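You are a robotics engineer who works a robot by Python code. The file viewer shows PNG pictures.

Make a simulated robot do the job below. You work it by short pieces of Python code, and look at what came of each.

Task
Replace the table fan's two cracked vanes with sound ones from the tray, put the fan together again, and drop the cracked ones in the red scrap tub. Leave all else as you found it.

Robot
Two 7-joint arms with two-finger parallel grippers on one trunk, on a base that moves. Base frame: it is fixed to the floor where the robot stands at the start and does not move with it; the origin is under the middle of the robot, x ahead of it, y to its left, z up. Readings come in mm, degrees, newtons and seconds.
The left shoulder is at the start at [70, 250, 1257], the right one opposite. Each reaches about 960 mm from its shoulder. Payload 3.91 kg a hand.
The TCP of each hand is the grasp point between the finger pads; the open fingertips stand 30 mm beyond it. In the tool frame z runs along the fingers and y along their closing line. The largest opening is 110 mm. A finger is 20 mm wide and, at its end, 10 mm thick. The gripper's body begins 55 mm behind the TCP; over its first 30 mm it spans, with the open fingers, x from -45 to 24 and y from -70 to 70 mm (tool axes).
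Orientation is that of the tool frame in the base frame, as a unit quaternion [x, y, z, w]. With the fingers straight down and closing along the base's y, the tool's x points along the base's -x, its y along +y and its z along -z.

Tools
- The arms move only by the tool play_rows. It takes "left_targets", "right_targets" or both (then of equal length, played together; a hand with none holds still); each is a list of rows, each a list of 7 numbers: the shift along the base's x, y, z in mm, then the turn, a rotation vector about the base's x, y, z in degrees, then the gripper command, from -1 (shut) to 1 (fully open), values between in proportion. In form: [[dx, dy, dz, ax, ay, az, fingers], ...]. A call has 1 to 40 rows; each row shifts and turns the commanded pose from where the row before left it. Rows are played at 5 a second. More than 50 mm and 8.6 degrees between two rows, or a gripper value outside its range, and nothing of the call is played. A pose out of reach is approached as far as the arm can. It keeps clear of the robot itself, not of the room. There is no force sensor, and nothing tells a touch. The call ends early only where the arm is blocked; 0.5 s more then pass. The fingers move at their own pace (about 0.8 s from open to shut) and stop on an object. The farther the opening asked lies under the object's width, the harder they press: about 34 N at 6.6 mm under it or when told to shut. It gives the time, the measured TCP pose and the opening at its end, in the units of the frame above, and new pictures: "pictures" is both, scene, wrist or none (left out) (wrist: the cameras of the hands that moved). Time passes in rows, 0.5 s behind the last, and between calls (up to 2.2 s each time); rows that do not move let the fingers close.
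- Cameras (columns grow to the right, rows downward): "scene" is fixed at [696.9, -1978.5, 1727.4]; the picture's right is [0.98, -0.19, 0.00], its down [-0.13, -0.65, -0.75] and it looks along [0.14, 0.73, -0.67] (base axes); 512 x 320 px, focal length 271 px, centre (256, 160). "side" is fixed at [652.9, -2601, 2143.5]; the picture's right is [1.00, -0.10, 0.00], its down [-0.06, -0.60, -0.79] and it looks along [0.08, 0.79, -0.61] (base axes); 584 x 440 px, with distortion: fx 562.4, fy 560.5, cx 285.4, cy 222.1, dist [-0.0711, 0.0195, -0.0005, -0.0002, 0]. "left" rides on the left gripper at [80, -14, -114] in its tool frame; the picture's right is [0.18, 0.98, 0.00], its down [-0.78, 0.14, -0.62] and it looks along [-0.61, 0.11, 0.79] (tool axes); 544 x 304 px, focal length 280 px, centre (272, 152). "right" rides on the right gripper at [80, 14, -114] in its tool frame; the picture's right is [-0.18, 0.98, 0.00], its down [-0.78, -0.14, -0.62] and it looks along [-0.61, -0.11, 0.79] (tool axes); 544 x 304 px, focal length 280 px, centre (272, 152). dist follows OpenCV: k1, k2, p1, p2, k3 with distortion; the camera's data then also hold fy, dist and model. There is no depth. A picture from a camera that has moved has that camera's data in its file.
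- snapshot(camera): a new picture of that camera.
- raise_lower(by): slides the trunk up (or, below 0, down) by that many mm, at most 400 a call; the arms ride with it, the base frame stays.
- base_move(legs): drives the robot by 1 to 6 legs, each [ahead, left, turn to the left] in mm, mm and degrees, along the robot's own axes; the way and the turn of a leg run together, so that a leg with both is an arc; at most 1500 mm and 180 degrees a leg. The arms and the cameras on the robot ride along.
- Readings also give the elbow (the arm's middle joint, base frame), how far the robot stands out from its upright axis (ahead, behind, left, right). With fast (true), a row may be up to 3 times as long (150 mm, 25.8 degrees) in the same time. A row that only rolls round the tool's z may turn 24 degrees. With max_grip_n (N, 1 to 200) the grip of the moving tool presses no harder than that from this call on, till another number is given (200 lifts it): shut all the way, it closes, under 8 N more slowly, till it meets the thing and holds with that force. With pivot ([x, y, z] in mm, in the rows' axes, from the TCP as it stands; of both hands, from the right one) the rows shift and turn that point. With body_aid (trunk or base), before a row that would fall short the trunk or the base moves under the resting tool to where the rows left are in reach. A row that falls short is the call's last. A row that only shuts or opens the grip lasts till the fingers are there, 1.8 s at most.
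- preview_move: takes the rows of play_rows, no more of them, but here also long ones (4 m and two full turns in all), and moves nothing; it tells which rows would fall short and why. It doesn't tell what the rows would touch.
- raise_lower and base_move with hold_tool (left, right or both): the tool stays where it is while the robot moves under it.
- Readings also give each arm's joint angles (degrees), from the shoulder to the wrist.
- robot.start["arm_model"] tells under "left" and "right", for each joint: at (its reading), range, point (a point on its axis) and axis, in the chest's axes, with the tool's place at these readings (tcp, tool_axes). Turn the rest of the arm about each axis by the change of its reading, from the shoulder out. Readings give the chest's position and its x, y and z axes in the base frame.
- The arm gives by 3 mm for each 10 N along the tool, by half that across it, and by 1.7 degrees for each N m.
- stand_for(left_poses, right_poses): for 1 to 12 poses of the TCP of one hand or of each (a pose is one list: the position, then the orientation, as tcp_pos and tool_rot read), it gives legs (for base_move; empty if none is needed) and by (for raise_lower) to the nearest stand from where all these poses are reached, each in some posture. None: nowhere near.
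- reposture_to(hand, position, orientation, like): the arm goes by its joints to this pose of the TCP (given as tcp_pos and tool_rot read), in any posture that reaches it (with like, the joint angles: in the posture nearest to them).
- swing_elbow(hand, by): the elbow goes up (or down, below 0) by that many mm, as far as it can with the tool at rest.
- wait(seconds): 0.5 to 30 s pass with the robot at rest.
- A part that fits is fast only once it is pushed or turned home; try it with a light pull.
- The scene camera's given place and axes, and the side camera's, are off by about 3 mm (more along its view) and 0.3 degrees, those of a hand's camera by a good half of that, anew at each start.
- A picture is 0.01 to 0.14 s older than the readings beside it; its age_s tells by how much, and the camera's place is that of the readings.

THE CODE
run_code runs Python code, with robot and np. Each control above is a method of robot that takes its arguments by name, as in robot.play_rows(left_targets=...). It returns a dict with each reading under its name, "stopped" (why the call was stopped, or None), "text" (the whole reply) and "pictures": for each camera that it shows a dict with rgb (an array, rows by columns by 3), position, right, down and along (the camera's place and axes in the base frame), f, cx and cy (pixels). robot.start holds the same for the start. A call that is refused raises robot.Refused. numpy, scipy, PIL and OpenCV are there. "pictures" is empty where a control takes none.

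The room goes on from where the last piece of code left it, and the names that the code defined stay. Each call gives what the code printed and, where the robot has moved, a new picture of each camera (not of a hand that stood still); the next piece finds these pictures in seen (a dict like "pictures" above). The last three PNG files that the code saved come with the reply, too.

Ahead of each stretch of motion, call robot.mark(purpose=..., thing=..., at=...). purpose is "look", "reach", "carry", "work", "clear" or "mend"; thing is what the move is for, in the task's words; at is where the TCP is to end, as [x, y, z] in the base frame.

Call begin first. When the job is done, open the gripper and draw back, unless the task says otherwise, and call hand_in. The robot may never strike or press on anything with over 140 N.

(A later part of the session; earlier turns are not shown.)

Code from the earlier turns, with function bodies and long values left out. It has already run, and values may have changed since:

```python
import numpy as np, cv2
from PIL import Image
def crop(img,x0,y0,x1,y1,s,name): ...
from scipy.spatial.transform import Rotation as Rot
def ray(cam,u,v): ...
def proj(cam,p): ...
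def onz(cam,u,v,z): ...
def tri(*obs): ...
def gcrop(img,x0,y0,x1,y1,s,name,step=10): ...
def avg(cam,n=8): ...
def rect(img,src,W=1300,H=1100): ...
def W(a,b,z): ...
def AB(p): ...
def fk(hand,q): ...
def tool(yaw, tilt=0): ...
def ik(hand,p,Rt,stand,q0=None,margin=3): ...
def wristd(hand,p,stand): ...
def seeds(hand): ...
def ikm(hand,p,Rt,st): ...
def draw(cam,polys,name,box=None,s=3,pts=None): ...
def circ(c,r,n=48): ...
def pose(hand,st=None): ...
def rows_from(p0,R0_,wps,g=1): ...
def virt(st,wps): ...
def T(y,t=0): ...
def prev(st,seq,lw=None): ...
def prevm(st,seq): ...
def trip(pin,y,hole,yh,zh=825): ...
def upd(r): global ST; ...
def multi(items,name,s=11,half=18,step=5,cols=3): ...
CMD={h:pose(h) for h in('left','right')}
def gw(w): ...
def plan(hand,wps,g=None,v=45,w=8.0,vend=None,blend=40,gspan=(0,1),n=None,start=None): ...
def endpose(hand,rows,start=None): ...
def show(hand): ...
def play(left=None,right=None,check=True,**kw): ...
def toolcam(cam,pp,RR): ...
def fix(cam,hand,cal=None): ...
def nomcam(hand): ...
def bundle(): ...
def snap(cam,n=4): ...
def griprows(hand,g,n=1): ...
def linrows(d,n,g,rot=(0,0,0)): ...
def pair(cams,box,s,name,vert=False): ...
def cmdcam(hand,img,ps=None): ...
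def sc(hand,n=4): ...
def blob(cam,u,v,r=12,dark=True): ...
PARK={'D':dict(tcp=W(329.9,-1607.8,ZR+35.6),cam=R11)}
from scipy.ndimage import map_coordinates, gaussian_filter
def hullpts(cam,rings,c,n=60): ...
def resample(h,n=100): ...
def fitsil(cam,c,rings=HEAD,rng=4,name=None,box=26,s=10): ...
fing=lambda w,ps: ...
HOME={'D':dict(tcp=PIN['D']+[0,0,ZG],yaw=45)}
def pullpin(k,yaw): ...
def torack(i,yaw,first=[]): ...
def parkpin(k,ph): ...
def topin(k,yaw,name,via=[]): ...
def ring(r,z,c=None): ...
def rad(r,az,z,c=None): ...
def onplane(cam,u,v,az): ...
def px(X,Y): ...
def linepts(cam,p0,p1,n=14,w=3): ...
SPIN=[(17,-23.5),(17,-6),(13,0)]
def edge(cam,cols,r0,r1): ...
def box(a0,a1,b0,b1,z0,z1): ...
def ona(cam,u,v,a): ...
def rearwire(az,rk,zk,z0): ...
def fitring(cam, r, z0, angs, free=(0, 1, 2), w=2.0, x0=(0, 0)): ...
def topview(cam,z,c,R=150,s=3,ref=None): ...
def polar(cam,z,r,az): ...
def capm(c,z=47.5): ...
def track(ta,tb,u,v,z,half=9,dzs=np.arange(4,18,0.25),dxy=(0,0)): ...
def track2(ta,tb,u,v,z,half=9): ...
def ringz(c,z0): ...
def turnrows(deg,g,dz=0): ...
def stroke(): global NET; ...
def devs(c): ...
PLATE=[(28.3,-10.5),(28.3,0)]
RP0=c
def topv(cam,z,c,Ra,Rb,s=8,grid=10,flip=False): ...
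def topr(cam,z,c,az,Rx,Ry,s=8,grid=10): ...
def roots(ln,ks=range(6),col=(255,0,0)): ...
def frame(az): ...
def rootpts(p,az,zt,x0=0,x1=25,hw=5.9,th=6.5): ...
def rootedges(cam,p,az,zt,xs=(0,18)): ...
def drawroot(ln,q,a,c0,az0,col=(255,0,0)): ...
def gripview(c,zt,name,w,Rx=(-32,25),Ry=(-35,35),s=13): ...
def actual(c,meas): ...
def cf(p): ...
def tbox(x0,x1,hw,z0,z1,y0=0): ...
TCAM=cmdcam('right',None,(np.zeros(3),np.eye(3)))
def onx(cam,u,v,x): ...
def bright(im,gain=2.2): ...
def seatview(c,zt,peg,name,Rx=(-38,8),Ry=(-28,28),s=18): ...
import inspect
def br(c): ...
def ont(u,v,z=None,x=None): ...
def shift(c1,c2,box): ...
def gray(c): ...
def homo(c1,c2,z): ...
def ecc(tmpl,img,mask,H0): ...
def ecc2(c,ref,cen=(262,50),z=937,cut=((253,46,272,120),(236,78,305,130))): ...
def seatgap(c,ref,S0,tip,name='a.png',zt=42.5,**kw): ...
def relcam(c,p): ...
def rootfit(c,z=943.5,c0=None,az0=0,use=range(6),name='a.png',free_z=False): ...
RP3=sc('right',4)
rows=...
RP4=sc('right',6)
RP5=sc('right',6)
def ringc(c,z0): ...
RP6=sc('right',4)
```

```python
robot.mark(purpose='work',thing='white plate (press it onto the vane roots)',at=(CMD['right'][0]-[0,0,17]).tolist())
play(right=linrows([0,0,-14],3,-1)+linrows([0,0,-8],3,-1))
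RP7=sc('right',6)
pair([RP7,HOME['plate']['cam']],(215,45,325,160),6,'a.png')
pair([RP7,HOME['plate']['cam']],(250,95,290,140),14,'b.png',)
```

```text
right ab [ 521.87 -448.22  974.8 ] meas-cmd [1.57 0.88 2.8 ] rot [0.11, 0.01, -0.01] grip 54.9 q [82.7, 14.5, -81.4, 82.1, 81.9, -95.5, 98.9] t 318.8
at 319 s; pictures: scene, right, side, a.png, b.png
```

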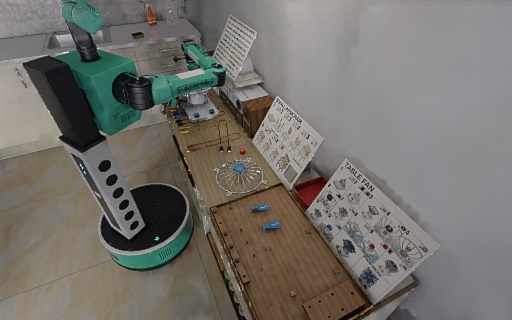

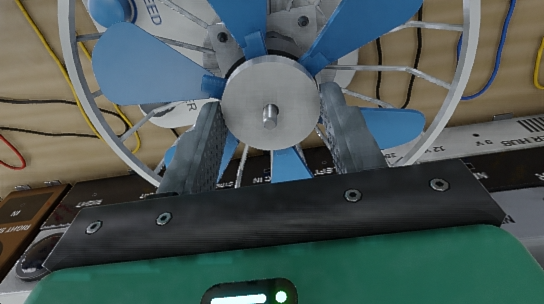

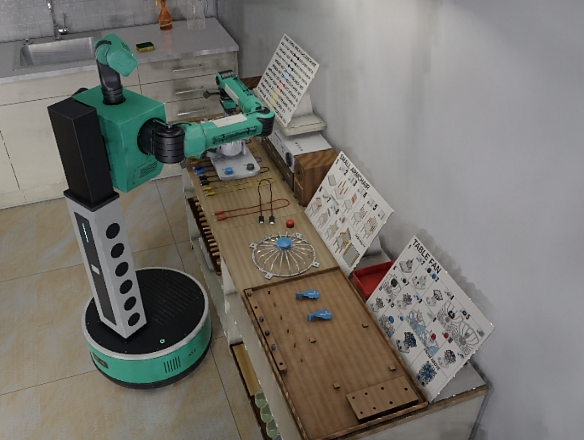

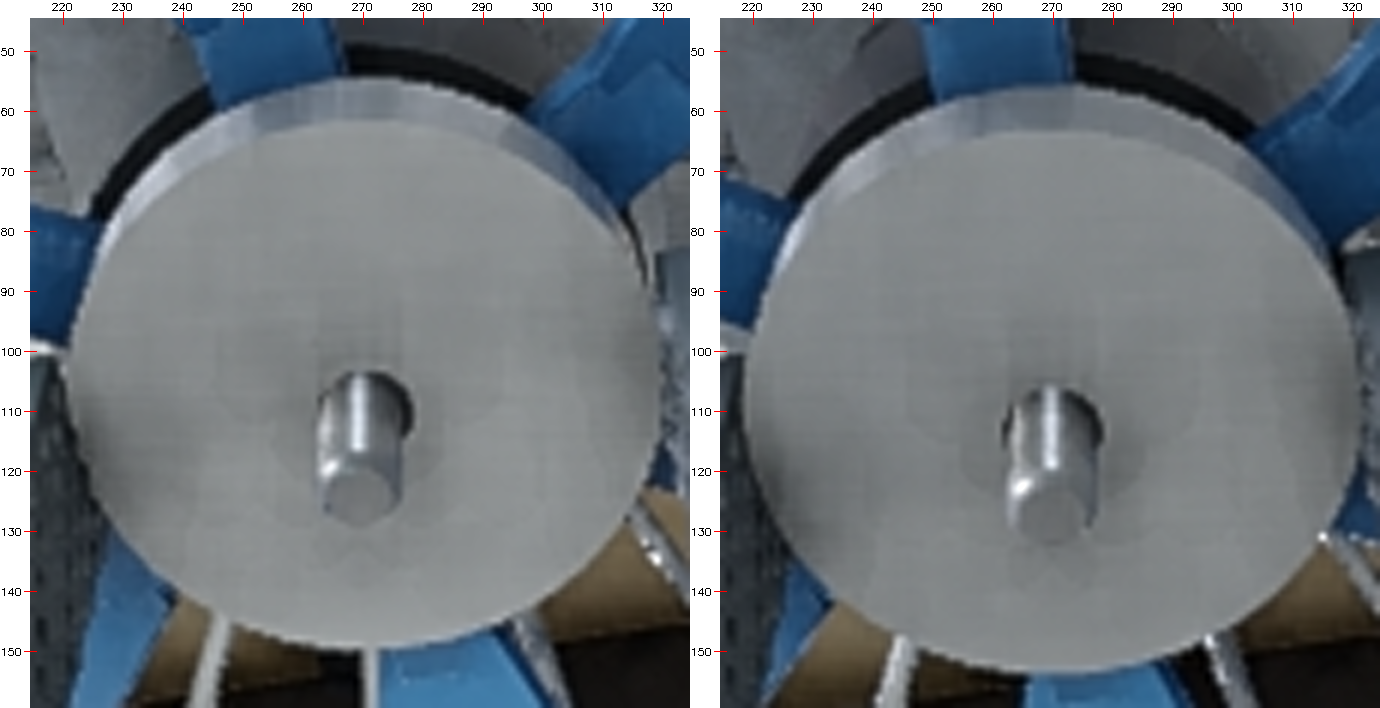

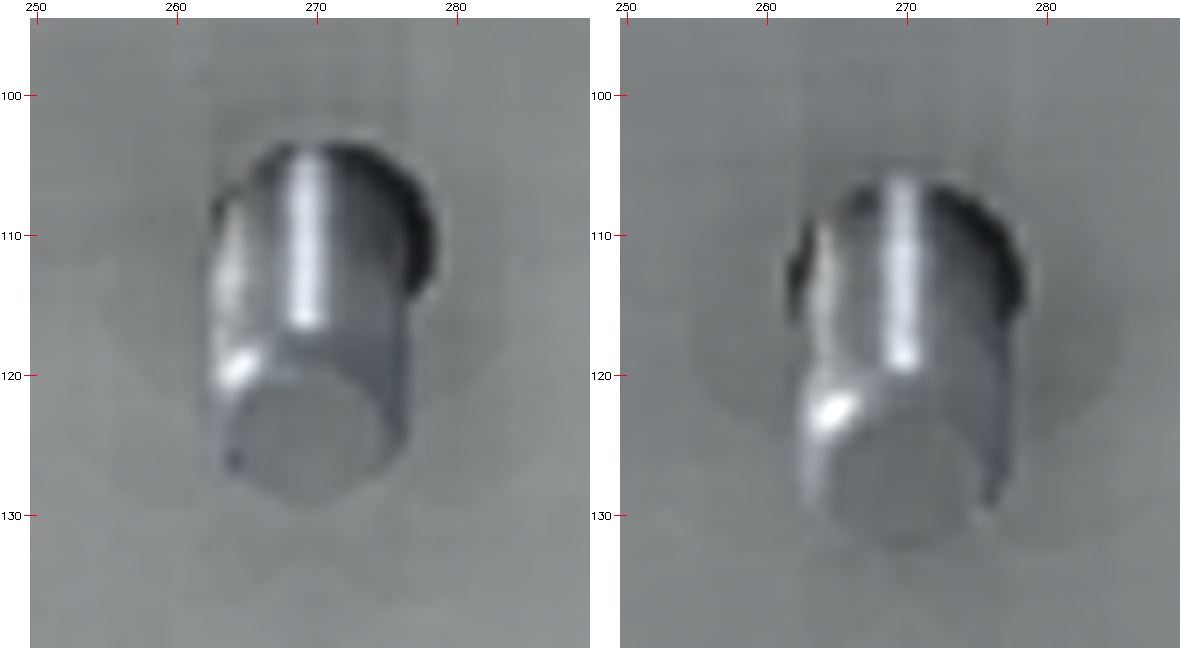

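```python
robot.mark(purpose='clear',thing='white plate',at=(CMD['right'][0]+[0,0,40]).tolist())
play(right=linrows([0,0,3],1,-1)+griprows('right',gw(66))+linrows([0,0,10],1,gw(66))+linrows([0,0,17],1,gw(66)))
RP8=sc('right',6); SHAFT=pose('right')[0].copy()
pair([RP8,RP0],(100,0,460,200),2,'b.png',vert=True)
tc=W(605,-1020.5,790.4)
robot.mark(purpose='reach',thing='red cap',at=tc.tolist())
p0=CMD['right'][0]
rows=plan('right',[(p0+W(5,-20,35),T(0)),(W(580,-750,1030),T(12)),(W(610,-950,950),T(25)),(tc+[0,0,90],T(30)),(tc+[0,0,45],T(30))],g=gw(52),gspan=(0.2,0.7),v=34,blend=50)
play(right=rows)
RC1=sc('right',6); c3=relcam(RC1,pose('right')[0])
print(AB(PARK['spin']['head']))
pc=fitsil(c3,PARK['spin']['head'],SPIN,rng=5,name='a.png',box=45,s=8); print(AB(pc))
```

```text
right ab [ 520.37 -448.04 1001.9 ] meas-cmd [ 0.07  1.06 -0.1 ] rot [0.0, 0.0, -0.01] grip 65.9 q [84.4, 14.3, -79.9, 82.2, 83.2, -97.7, 99.2] t 320.3
right ab [  604.61 -1018.8    836.  ] meas-cmd [-0.39  1.7   0.6 ] rot [-0.15, 0.06, -0.29] grip 52.5 q [58.2, 91.7, -84.0, 114.3, 79.5, -66.3, 27.3] t 326.1
[  605.11 -1021.17   781.9 ]
[  605.25 -1019.03   781.9 ]
at 326 s; pictures: scene, right, side, b.png, a.png
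```

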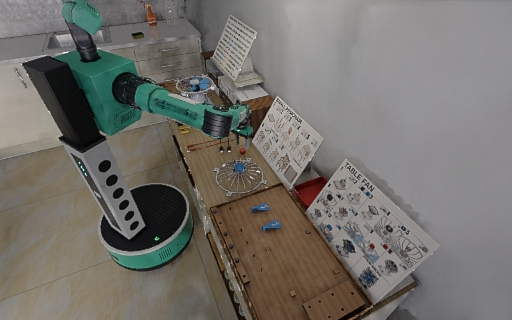

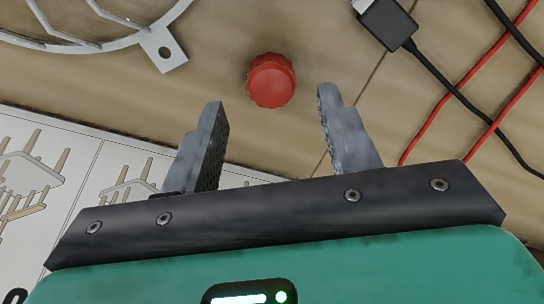

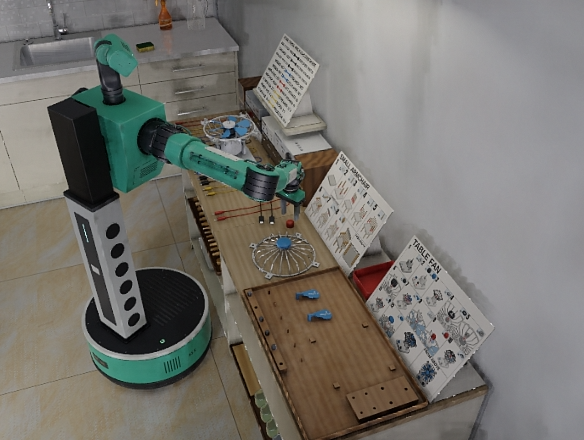

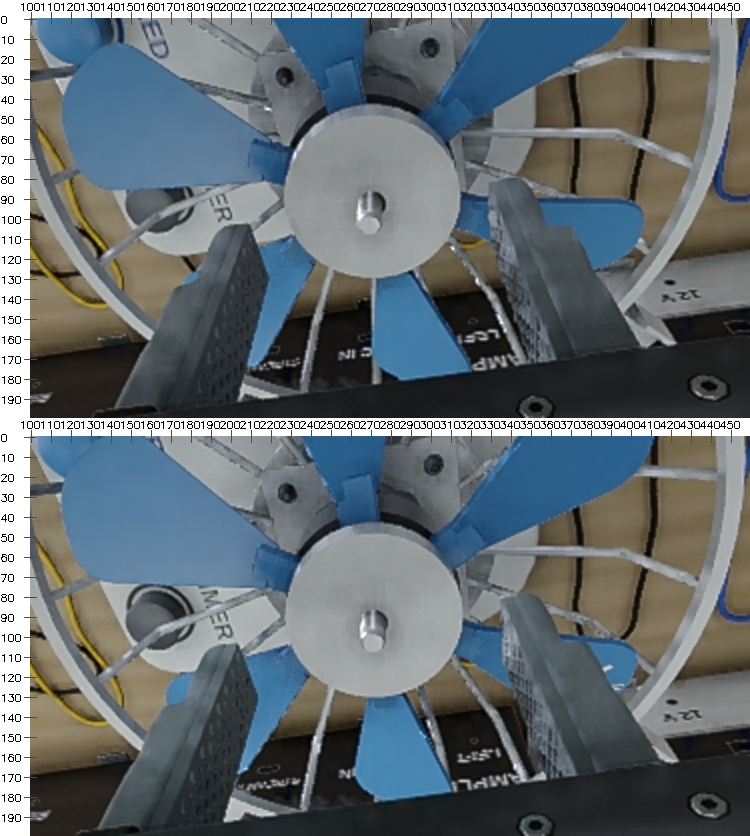

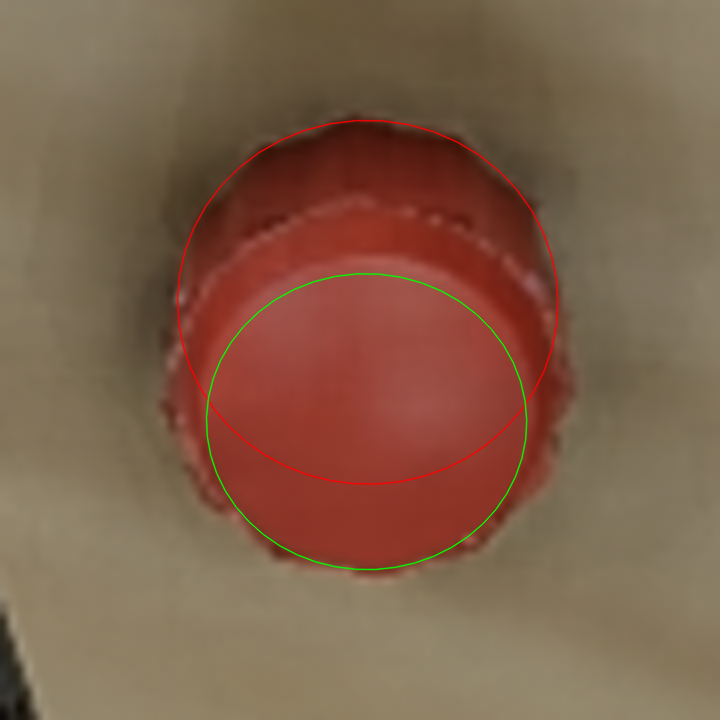

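```python
print('free',AB(HOME['spin']['free_tcp']), 'home meas',AB(HOME['spin']['meas']) if isinstance(HOME['spin']['meas'],np.ndarray) else '')
d=np.r_[(pc-pose('right')[0])[:2],0]
play(right=plan('right',[(CMD['right'][0]+d+[0,0,-20],T(30)),(CMD['right'][0]+d+[0,0,-43.2],T(30))],v=16,blend=5)+griprows('right',-1))
RC2=sc('right',4)
pair([RC2,HOME['spin']['cam'],HOME['spin']['free_cam']],(225,60,315,160),5,'a.png')
FC=W(520.7,-448.9,0)
p0=CMD['right'][0]
rows=plan('right',[(p0+[0,0,50],T(30)),(W(605,-960,930),T(70)),(W(590,-830,1005),T(125)),(W(565,-660,1040),T(190)),(FC+W(5,-40,1045),T(250)),(FC+[0,0,1010],T(261))],v=32,w=8.4,blend=45)
print(len(rows),robot.preview_move(right_targets=rows[:40])['text'])
```

```text
free [ 521.77 -448.89  989.3 ] home meas [ 518.35 -453.4   981.5 ]
right ab [  606.13 -1020.13   792.3 ] meas-cmd [0.49 0.6  0.1 ] rot [-0.24, 0.27, -0.19] grip 32.5 q [54.7, 88.5, -86.1, 110.9, 76.9, -61.5, 28.1] t 328.0
32 every row is in reach
at 328 s; pictures: scene, right, side, a.png
```

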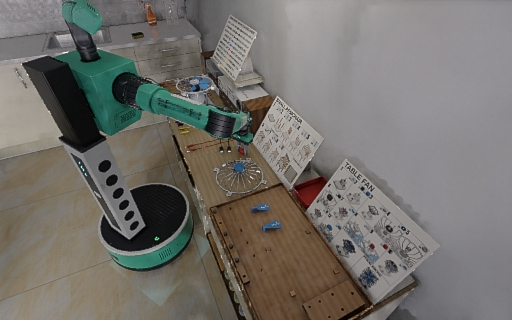

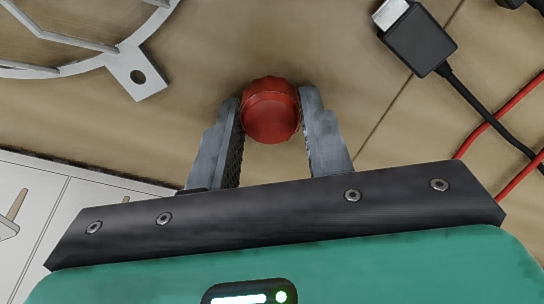

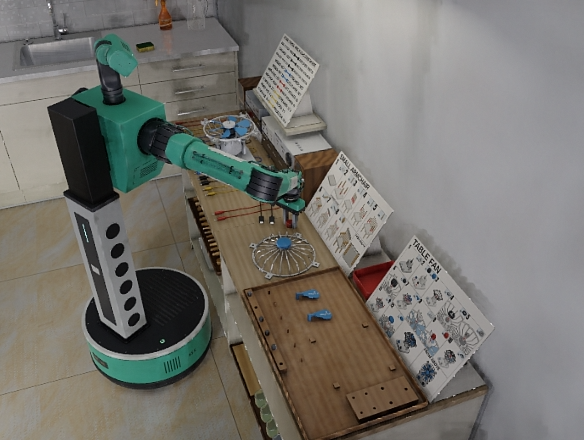

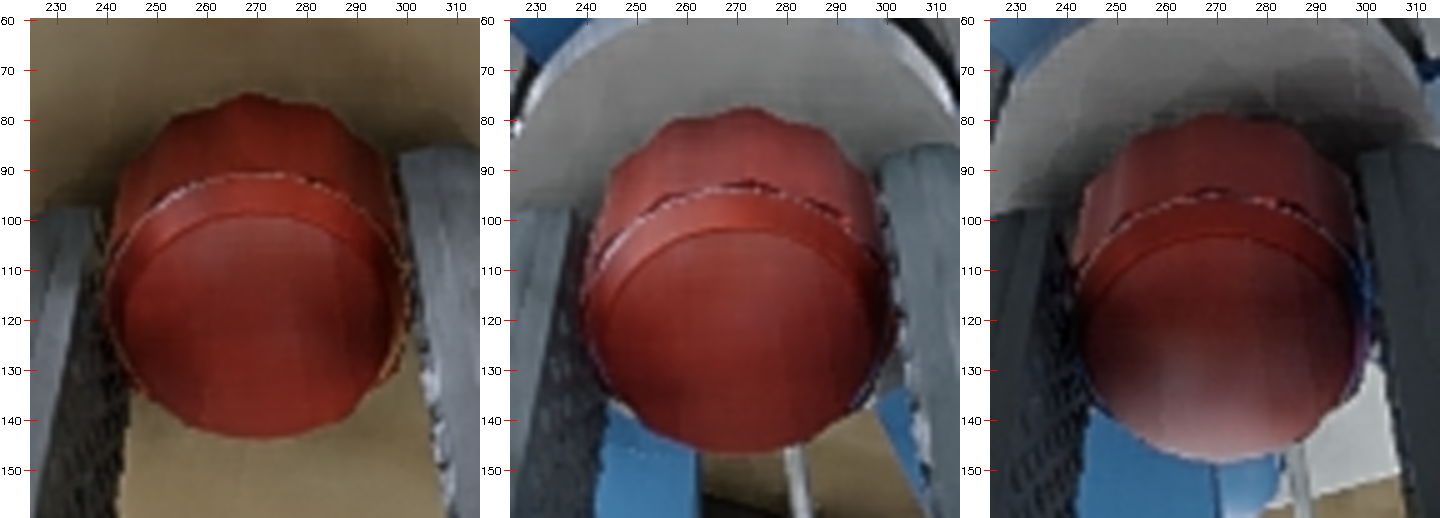

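```python
from scipy.optimize import least_squares
def cappose(c,name=None):
    img=c['rgb'].astype(float); red=gaussian_filter(img[...,0]-0.5*(img[...,1]+img[...,2]),0.5); R_=gaussian_filter(img[...,0],0.5)
    out=[]
    # top face rim: dark thin line ; use the bright thin ring at the shoulder
    g=gaussian_filter(img[...,1],0.5); ridge=g-gaussian_filter(img[...,1],1.6)
    angs=np.radians(np.linspace(-85,85,60))
    def pts(x,r): return np.stack([x[0]+r*np.cos(angs),x[1]+r*np.sin(angs),np.full_like(angs,x[2])],1)
    res={}
    for z in np.arange(11,21,1.):
        best=max(((np.mean(np.clip(map_coordinates(ridge,proj(TCAM,pts([x,y,z],16.3))[:,::-1].T,order=1),-5,15)),x,y) for x in np.arange(-4,4,0.1) for y in np.arange(-1,1,0.1)))
        res[z]=np.round(best,2).tolist()
    return res
for c in (RC2,HOME['spin']['cam']): print(cappose(c))
def warpcmp(c1,c2):
    a=gaussian_filter(c1['rgb'].astype(float),(0.7,0.7,0)); b=gaussian_filter(c2['rgb'].astype(float),(0.7,0.7,0))
    f=lambda i:(i[...,0]-0.5*(i[...,1]+i[...,2]))/(i.sum(2)+30)
    return f(a),f(b)
for c in (RC2,HOME['spin']['cam'],HOME['spin']['free_cam']):
    f,_=warpcmp(c,c); m=(f>0.2)[60:160,225:315]; ys,xs=np.nonzero(m); print(m.sum(),xs.mean()+225,ys.mean()+60,xs.min()+225,xs.max()+225,ys.min()+60,ys.max()+60)
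```

```text
{np.float64(11.0): [5.26, 3.3, 0.6], np.float64(12.0): [5.67, 2.8, 0.4], np.float64(13.0): [6.11, 2.4, 0.2], np.float64(14.0): [6.7, 1.9, -0.0], np.float64(15.0): [7.13, 1.5, -0.1], np.float64(16.0): [7.42, 1.0, -0.3], np.float64(17.0): [7.53, 0.5, -0.4], np.float64(18.0): [7.28, 0.1, -0.5], np.float64(19.0): [7.07, -0.4, -0.6], np.float64(20.0): [6.66, -0.8, -0.7]}
{np.float64(11.0): [5.0, 1.7, 0.5], np.float64(12.0): [4.95, 1.2, 0.4], np.float64(13.0): [4.76, 0.8, 0.3], np.float64(14.0): [4.83, 0.2, -0.1], np.float64(15.0): [5.03, -0.2, -0.3], np.float64(16.0): [5.2, -0.7, -0.4], np.float64(17.0): [5.33, -1.2, -0.5], np.float64(18.0): [5.45, -1.6, -0.6], np.float64(19.0): [5.48, -2.1, -0.8], np.float64(20.0): [5.51, -2.6, -0.9]}
3367 269.4992574992575 109.84645084645085 239 299 75 143
3000 270.65133333333335 113.72433333333333 239 299 79 146
2109 269.8155523944998 107.45471787577051 241 296 80 136
at 328 s; pictures: none, as the robot has not moved
```

```python
CAPOFF=np.array([0.9,-0.1,0]); tc=FC-T(261)@CAPOFF
robot.mark(purpose='carry',thing='red cap onto the shaft',at=(tc+[0,0,987]).tolist())
p0=CMD['right'][0]
rows=plan('right',[(p0+[0,0,50],T(30)),(W(605,-960,930),T(70)),(W(590,-830,1005),T(125)),(W(565,-660,1040),T(190)),(tc+W(5,-40,1045),T(250)),(tc+[0,0,1012],T(261))],v=32,w=8.4,blend=45)
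play(right=rows)
RC3=sc('right',6); c3=relcam(RC3,pose('right')[0])
pq=fitsil(c3,FC+[0,0,950],PLATE,rng=3,name='a.png',box=60,s=7); print(AB(pq),ringz(RC3,80))
```

```text
right ab [ 520.91 -449.93 1012.2 ] meas-cmd [ 0.25 -0.13  0.2 ] rot [0.0, -0.0, -0.17] grip 32.4 q [86.3, 14.6, -81.0, 82.3, 85.3, -97.4, -161.7] t 335.4
[ 521.02 -448.88  950.  ] ([0.0, 0.16, 82.89], 0.73)
at 335 s; pictures: scene, right, side, a.png
```

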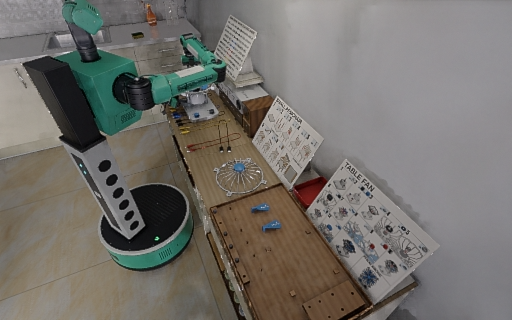

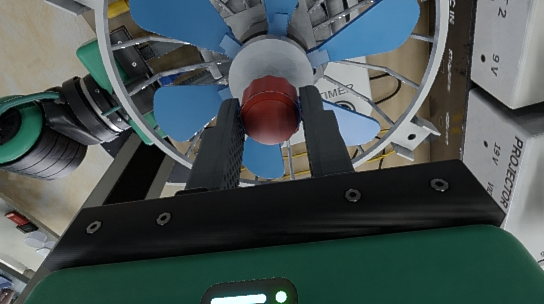

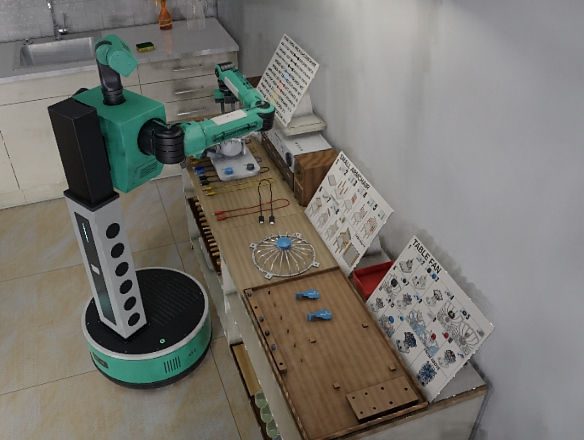

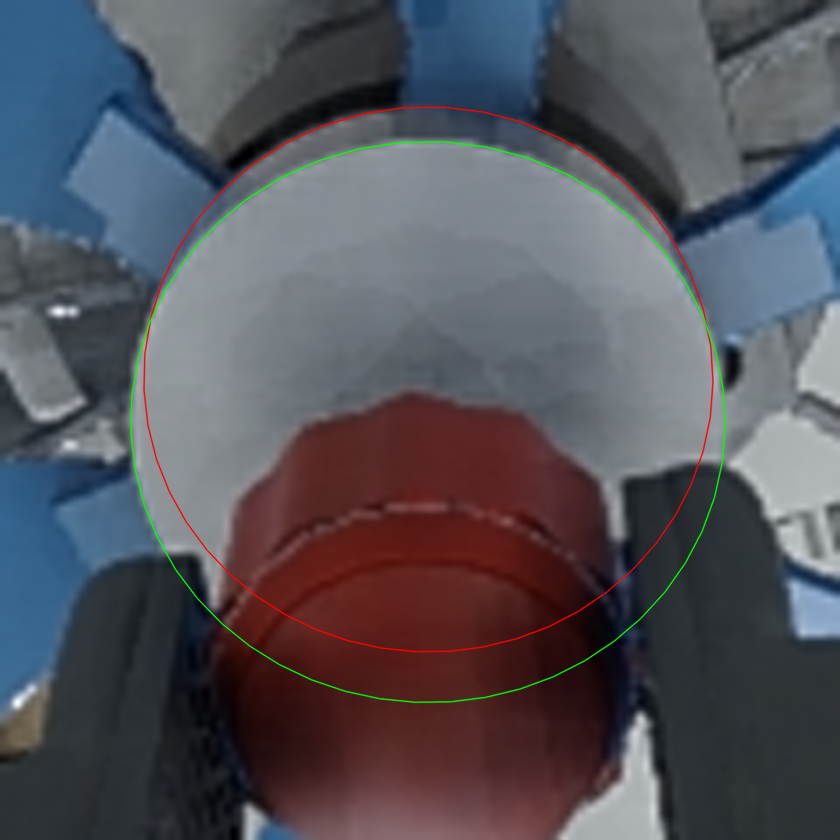

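```python
play(right=linrows([0,0,-10],1,-1)+linrows([0,0,-10],4,-1))
z1=ringz(sc('right',3),62)[0][2]; print('ring',z1)
if pose('right')[0][2]-CMD['right'][0][2]<2:
    play(right=linrows([0,0,-8],3,-1))
RC4=sc('right',4); print('ring',ringz(RC4,57),'home',ringz(HOME['spin']['cam'],52),'free',ringz(HOME['spin']['free_cam'],58))
pair([RC4,HOME['spin']['cam'],HOME['spin']['free_cam']],(215,35,325,160),4,'a.png')
```

```text
right ab [ 522.24 -449.56  993.1 ] meas-cmd [1.59 0.25 1.1 ] rot [0.0, -0.0, -0.17] grip 32.4 q [84.8, 14.7, -81.7, 82.4, 84.0, -96.1, -161.8] t 336.7
ring 62.48
right ab [ 522.1  -449.31  988.7 ] meas-cmd [1.44 0.49 4.7 ] rot [-0.16, -0.01, -0.01] grip 32.4 q [84.4, 14.7, -81.9, 82.2, 83.7, -95.9, -162.0] t 337.5
ring ([0.0, -0.28, 58.06], 0.53) home ([0.0, -0.29, 51.21], 0.47) free ([0.0, -1.01, 59.54], 0.56)
at 338 s; pictures: scene, right, side, a.png
```

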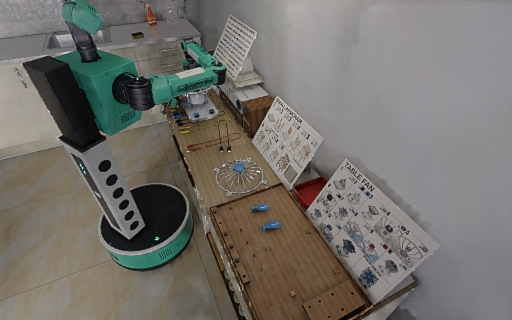

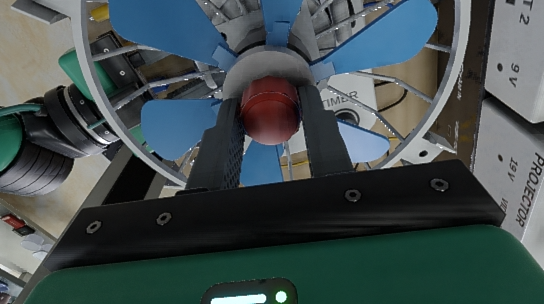

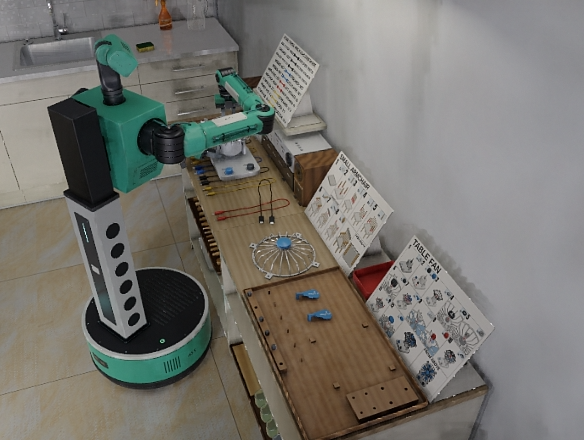

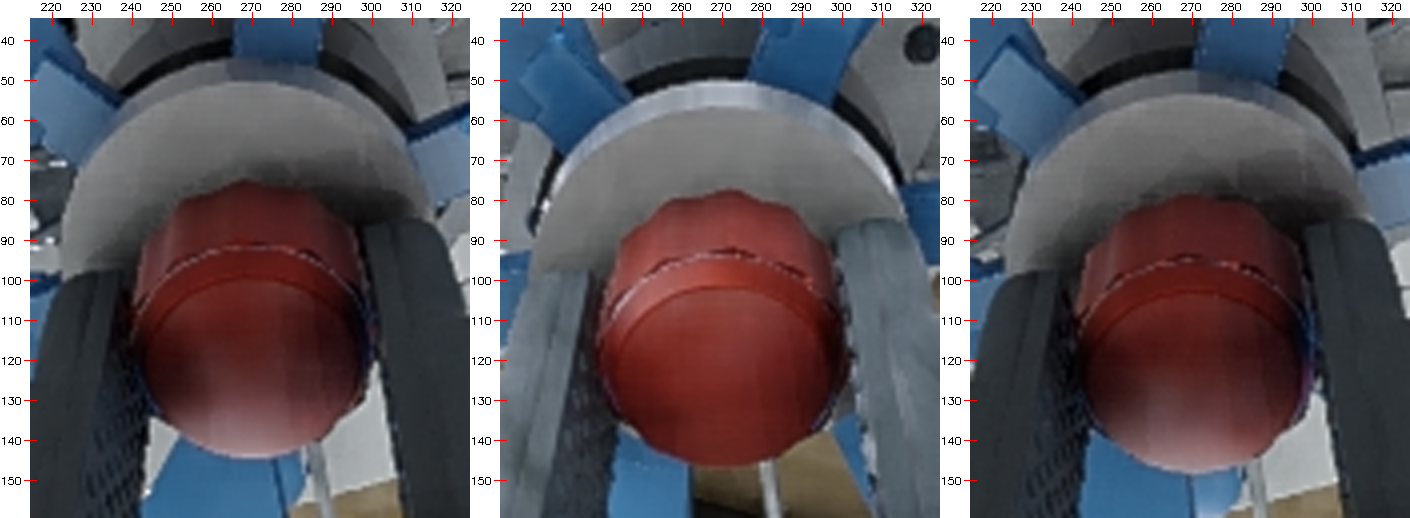

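```python
def orbit(deg,off,dz,g=-1):
    n=int(np.ceil(abs(deg)/23.9)); R0_=CMD['right'][1]; rows=[]; prev=-R0_@off
    for k in range(1,n+1):
        cur=-Rot.from_euler('z',deg*k/n,degrees=True).as_matrix()@R0_@off
        rows.append([*(cur-prev+[0,0,dz/n]).tolist(),0.,0.,deg/n,float(g)]); prev=cur
    return rows
rows=orbit(-324,CAPOFF,-0.3)
robot.mark(purpose='work',thing='red cap (screw it on)',at=(FC+[0,0,982]).tolist())
try:
    print(robot.preview_move(right_targets=rows)['text']); play(right=rows)
except robot.Refused as e:
    print('refused',e); play(right=linrows(CMD['right'][1]@CAPOFF,1,-1)+turnrows(-324,-1,-0.3))
RC5=sc('right',4); print('ring',ringz(RC5,57)); NETC=324
pair([RC4,RC5],(215,35,325,160),5,'a.png')
```

```text
every row is in reach
right ab [ 521.81 -449.65  986.5 ] meas-cmd [0.61 0.01 2.8 ] rot [-0.1, 0.05, 0.14] grip 32.2 q [76.7, 13.0, -71.3, 82.2, 74.5, -103.3, 160.3] t 340.8
ring ([0.0, -0.21, 56.92], 0.54)
at 341 s; pictures: scene, right, side, a.png
```

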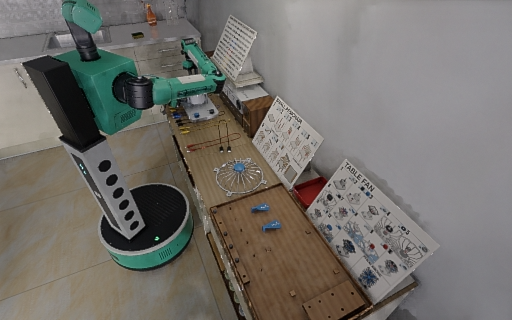

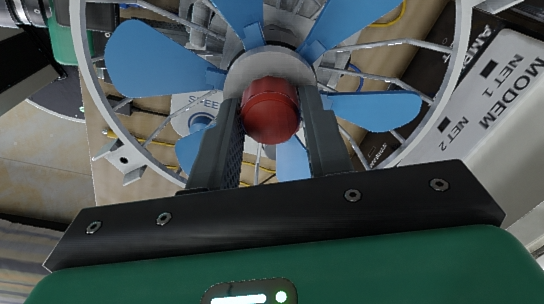

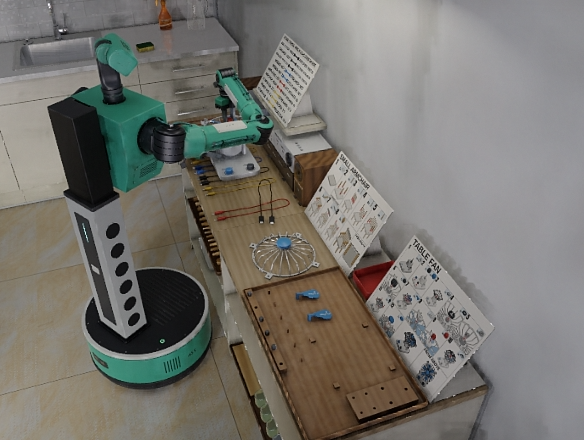

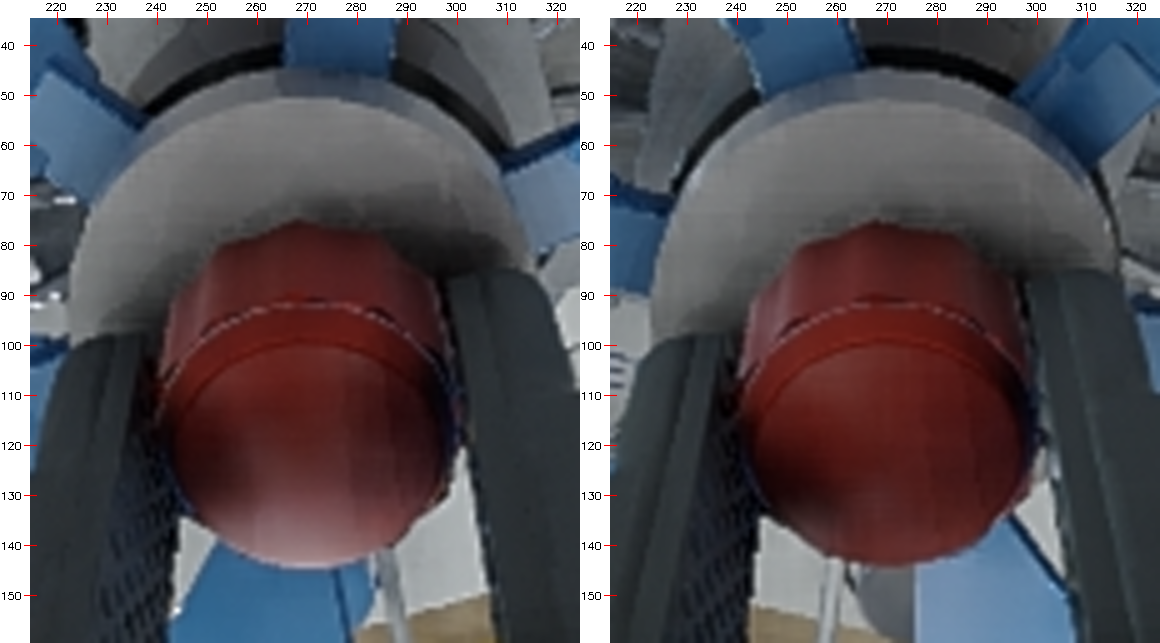

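```python
def yawlag(): 
    p,Rm=pose('right'); return float(np.degrees(Rot.from_matrix(Rm@CMD['right'][1].T).as_rotvec())[2])
def regrip(zc,deg=324,sh=np.zeros(3)):
    dz=zc-CMD['right'][0][2]
    play(right=linrows([0,0,dz],1,gw(40))+linrows(sh,1,gw(48))+turnrows(deg,gw(48))+griprows('right',-1))
def screw(deg,press=1.5):
    global NETC
    c0=sc('right',2); z0=ringz(c0,55)[0][2]
    play(right=turnrows(-deg,-1,-press-deg/360*1.25)); NETC+=deg
    c=sc('right',2); z=ringz(c,z0-1)[0][2]; print('NET',NETC,'ring',z0,z,'sink',round(z0-z,2),'lag',round(yawlag(),2)); return c0,c
regrip(985.5,324,CMD['right'][1]@CAPOFF); a0,a1=screw(324,1.0)
if abs(yawlag())<0.45:
    regrip(985,324); a2,a3=screw(324,1.0)
    pair([a0,a1,a2,a3],(225,40,315,150),4,'a.png')
```

```text
right ab [ 521.66 -447.44  985.7 ] meas-cmd [0.96 1.46 0.2 ] rot [-0.08, -0.08, -0.01] grip 31.8 q [85.5, 14.7, -84.4, 82.1, 84.8, -93.8, -161.8] t 344.9
right ab [ 520.66 -448.11  984.3 ] meas-cmd [-0.04  0.79  0.92] rot [-0.09, -0.21, -0.17] grip 31.8 q [77.2, 13.0, -71.8, 82.2, 74.9, -102.9, 160.8] t 348.3
NET 648 ring 56.18 55.13 sink 1.05 lag -0.17
right ab [ 521.57 -446.59  984.1 ] meas-cmd [ 0.87  2.31 -0.9 ] rot [-0.15, -0.17, -0.09] grip 32.3 q [85.6, 14.7, -84.5, 82.2, 84.8, -93.7, -161.8] t 352.6
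right ab [ 519.88 -448.32  983.9 ] meas-cmd [-0.82  0.58  1.02] rot [0.16, -0.2, -0.27] grip 32.3 q [76.3, 13.0, -71.4, 82.3, 74.0, -102.9, 160.6] t 355.9
NET 972 ring 54.99 53.92 sink 1.07 lag -0.27
at 356 s; pictures: scene, right, side, a.png
```

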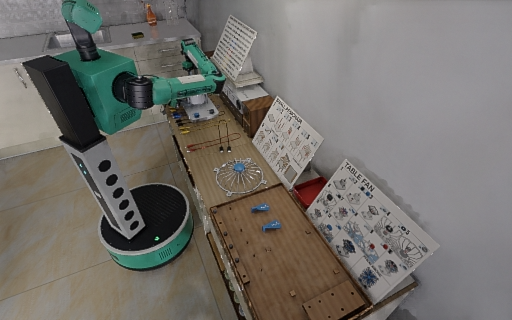

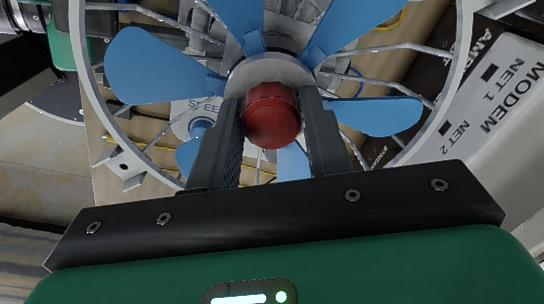

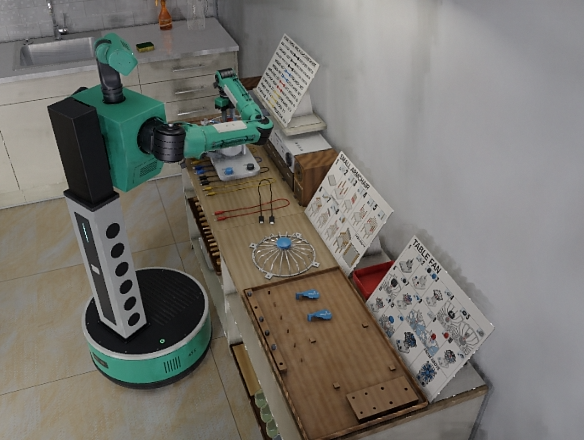

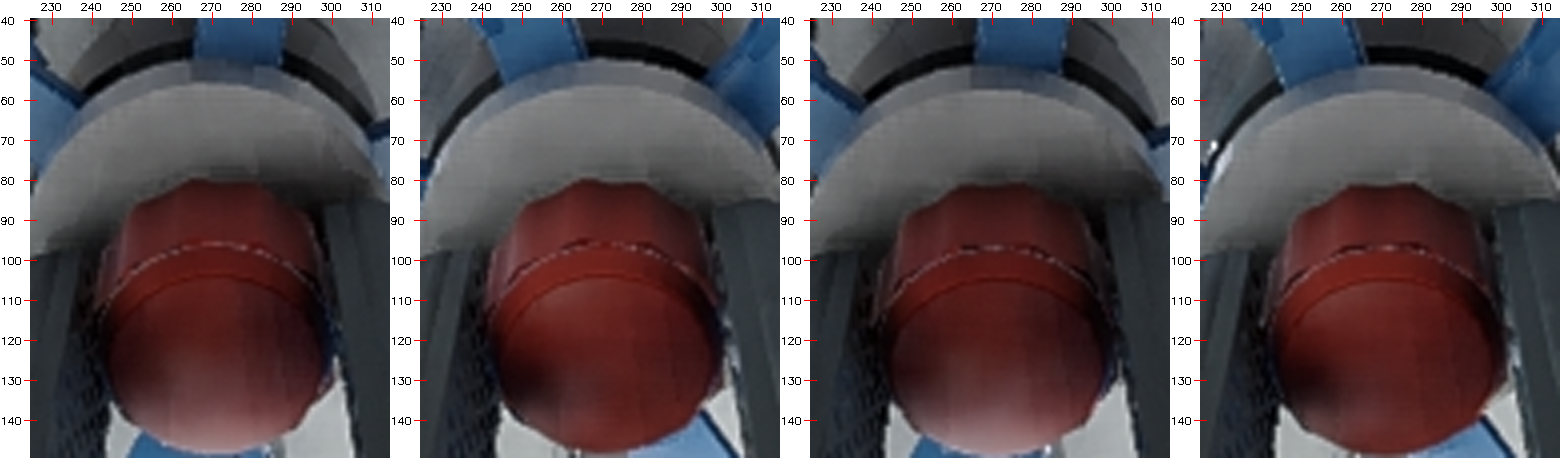

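```python
regrip(984.5,324,W(-0.3,-1.0,0)); a0,a1=screw(324,1.0)
pair([a0,a1,HOME['spin']['cam']],(225,40,315,150),5,'a.png')
```

```text
right ab [ 521.87 -448.22  984.1 ] meas-cmd [ 1.47  1.68 -0.4 ] rot [-0.17, 0.15, -0.41] grip 32.8 q [85.6, 14.7, -84.7, 82.0, 85.2, -93.6, -161.6] t 360.3
right ab [ 520.36 -448.45  982.7 ] meas-cmd [-0.04  1.45  0.32] rot [-0.2, -0.16, -0.37] grip 32.8 q [77.2, 13.1, -72.1, 82.2, 75.1, -102.7, 161.0] t 363.6
NET 1296 ring 54.08 52.88 sink 1.2 lag -0.37
at 364 s; pictures: scene, side, a.png
```

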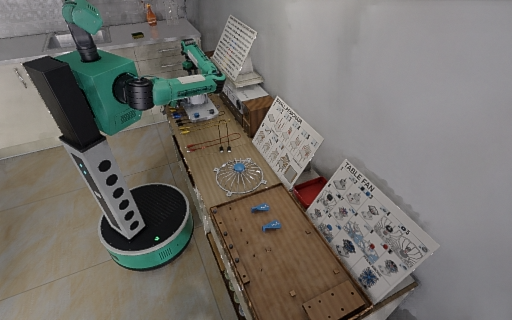

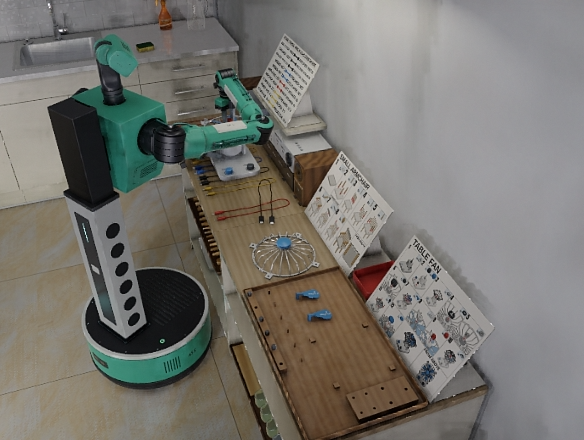

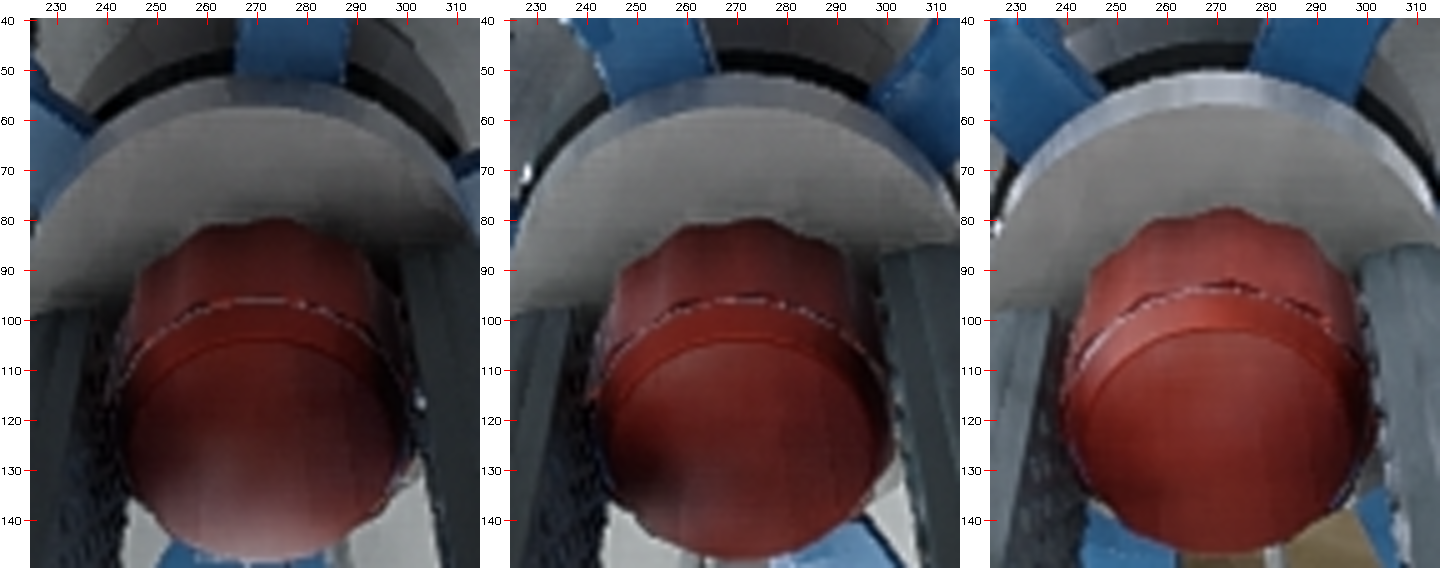

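```python
regrip(983.8,324)
base=yawlag(); pics=[]
for k in range(3):
    a0,a1=screw(108,0.3); pics.append(a1)
    if yawlag()-base>0.45: break
pair(pics+[HOME['spin']['cam']],(230,45,310,150),4,'a.png')
```

```text
right ab [ 521.18 -448.87  982.8 ] meas-cmd [ 0.78  1.03 -1.  ] rot [0.0, -0.0, -0.17] grip 32.8 q [85.9, 14.9, -85.2, 82.4, 85.2, -93.0, -161.5] t 368.0
right ab [ 521.49 -449.26  982.4 ] meas-cmd [ 1.09  0.64 -0.73] rot [-0.13, -0.1, -0.46] grip 32.8 q [84.6, 14.8, -83.0, 82.3, 83.9, -94.8, -53.4] t 369.5
NET 1404 ring 55.37 54.99 sink 0.38 lag -0.46
right ab [ 520.77 -449.28  981.5 ] meas-cmd [ 0.37  0.62 -0.95] rot [-0.27, 0.24, 0.66] grip 32.8 q [81.5, 14.3, -78.5, 82.2, 80.5, -98.1, 53.0] t 371.0
NET 1512 ring 55.0 51.6 sink 3.4 lag 0.66
at 371 s; pictures: scene, right, side, a.png
```

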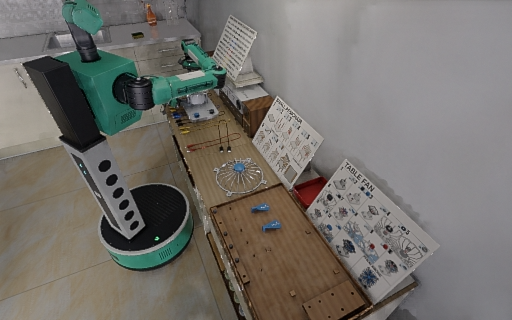

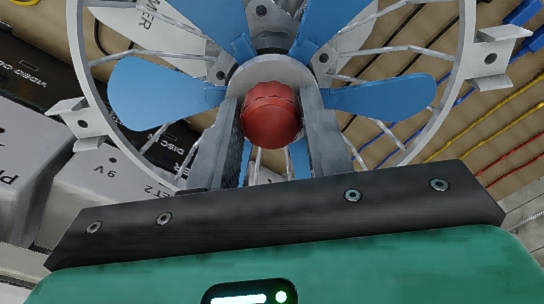

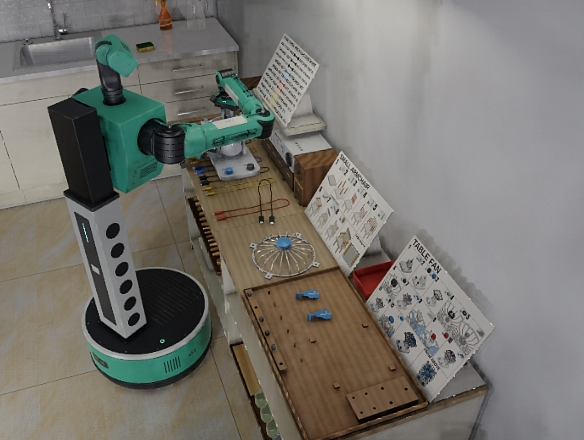

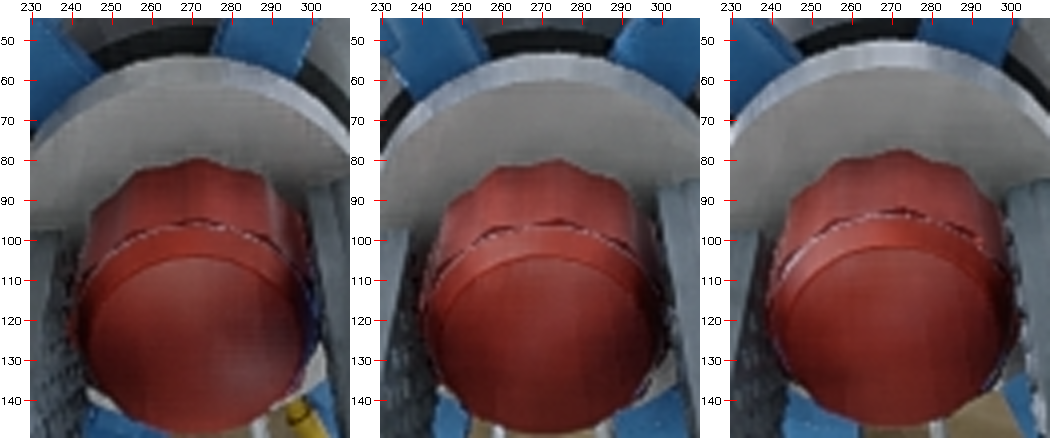

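```python
play(right=linrows([0,0,0],3,-1,rot=(0,0,-15)))
RC6=sc('right',6); print(yawlag())
pair([pics[-1],RC6],(230,40,310,150),8,'a.png')
```

```text
right ab [ 520.48 -449.2   981.6 ] meas-cmd [ 0.08  0.7  -0.85] rot [-0.11, -0.04, 0.32] grip 32.0 q [80.7, 14.2, -77.4, 82.4, 79.5, -98.8, 68.2] t 372.1
0.3223513013992866
at 372 s; pictures: scene, right, side, a.png
```

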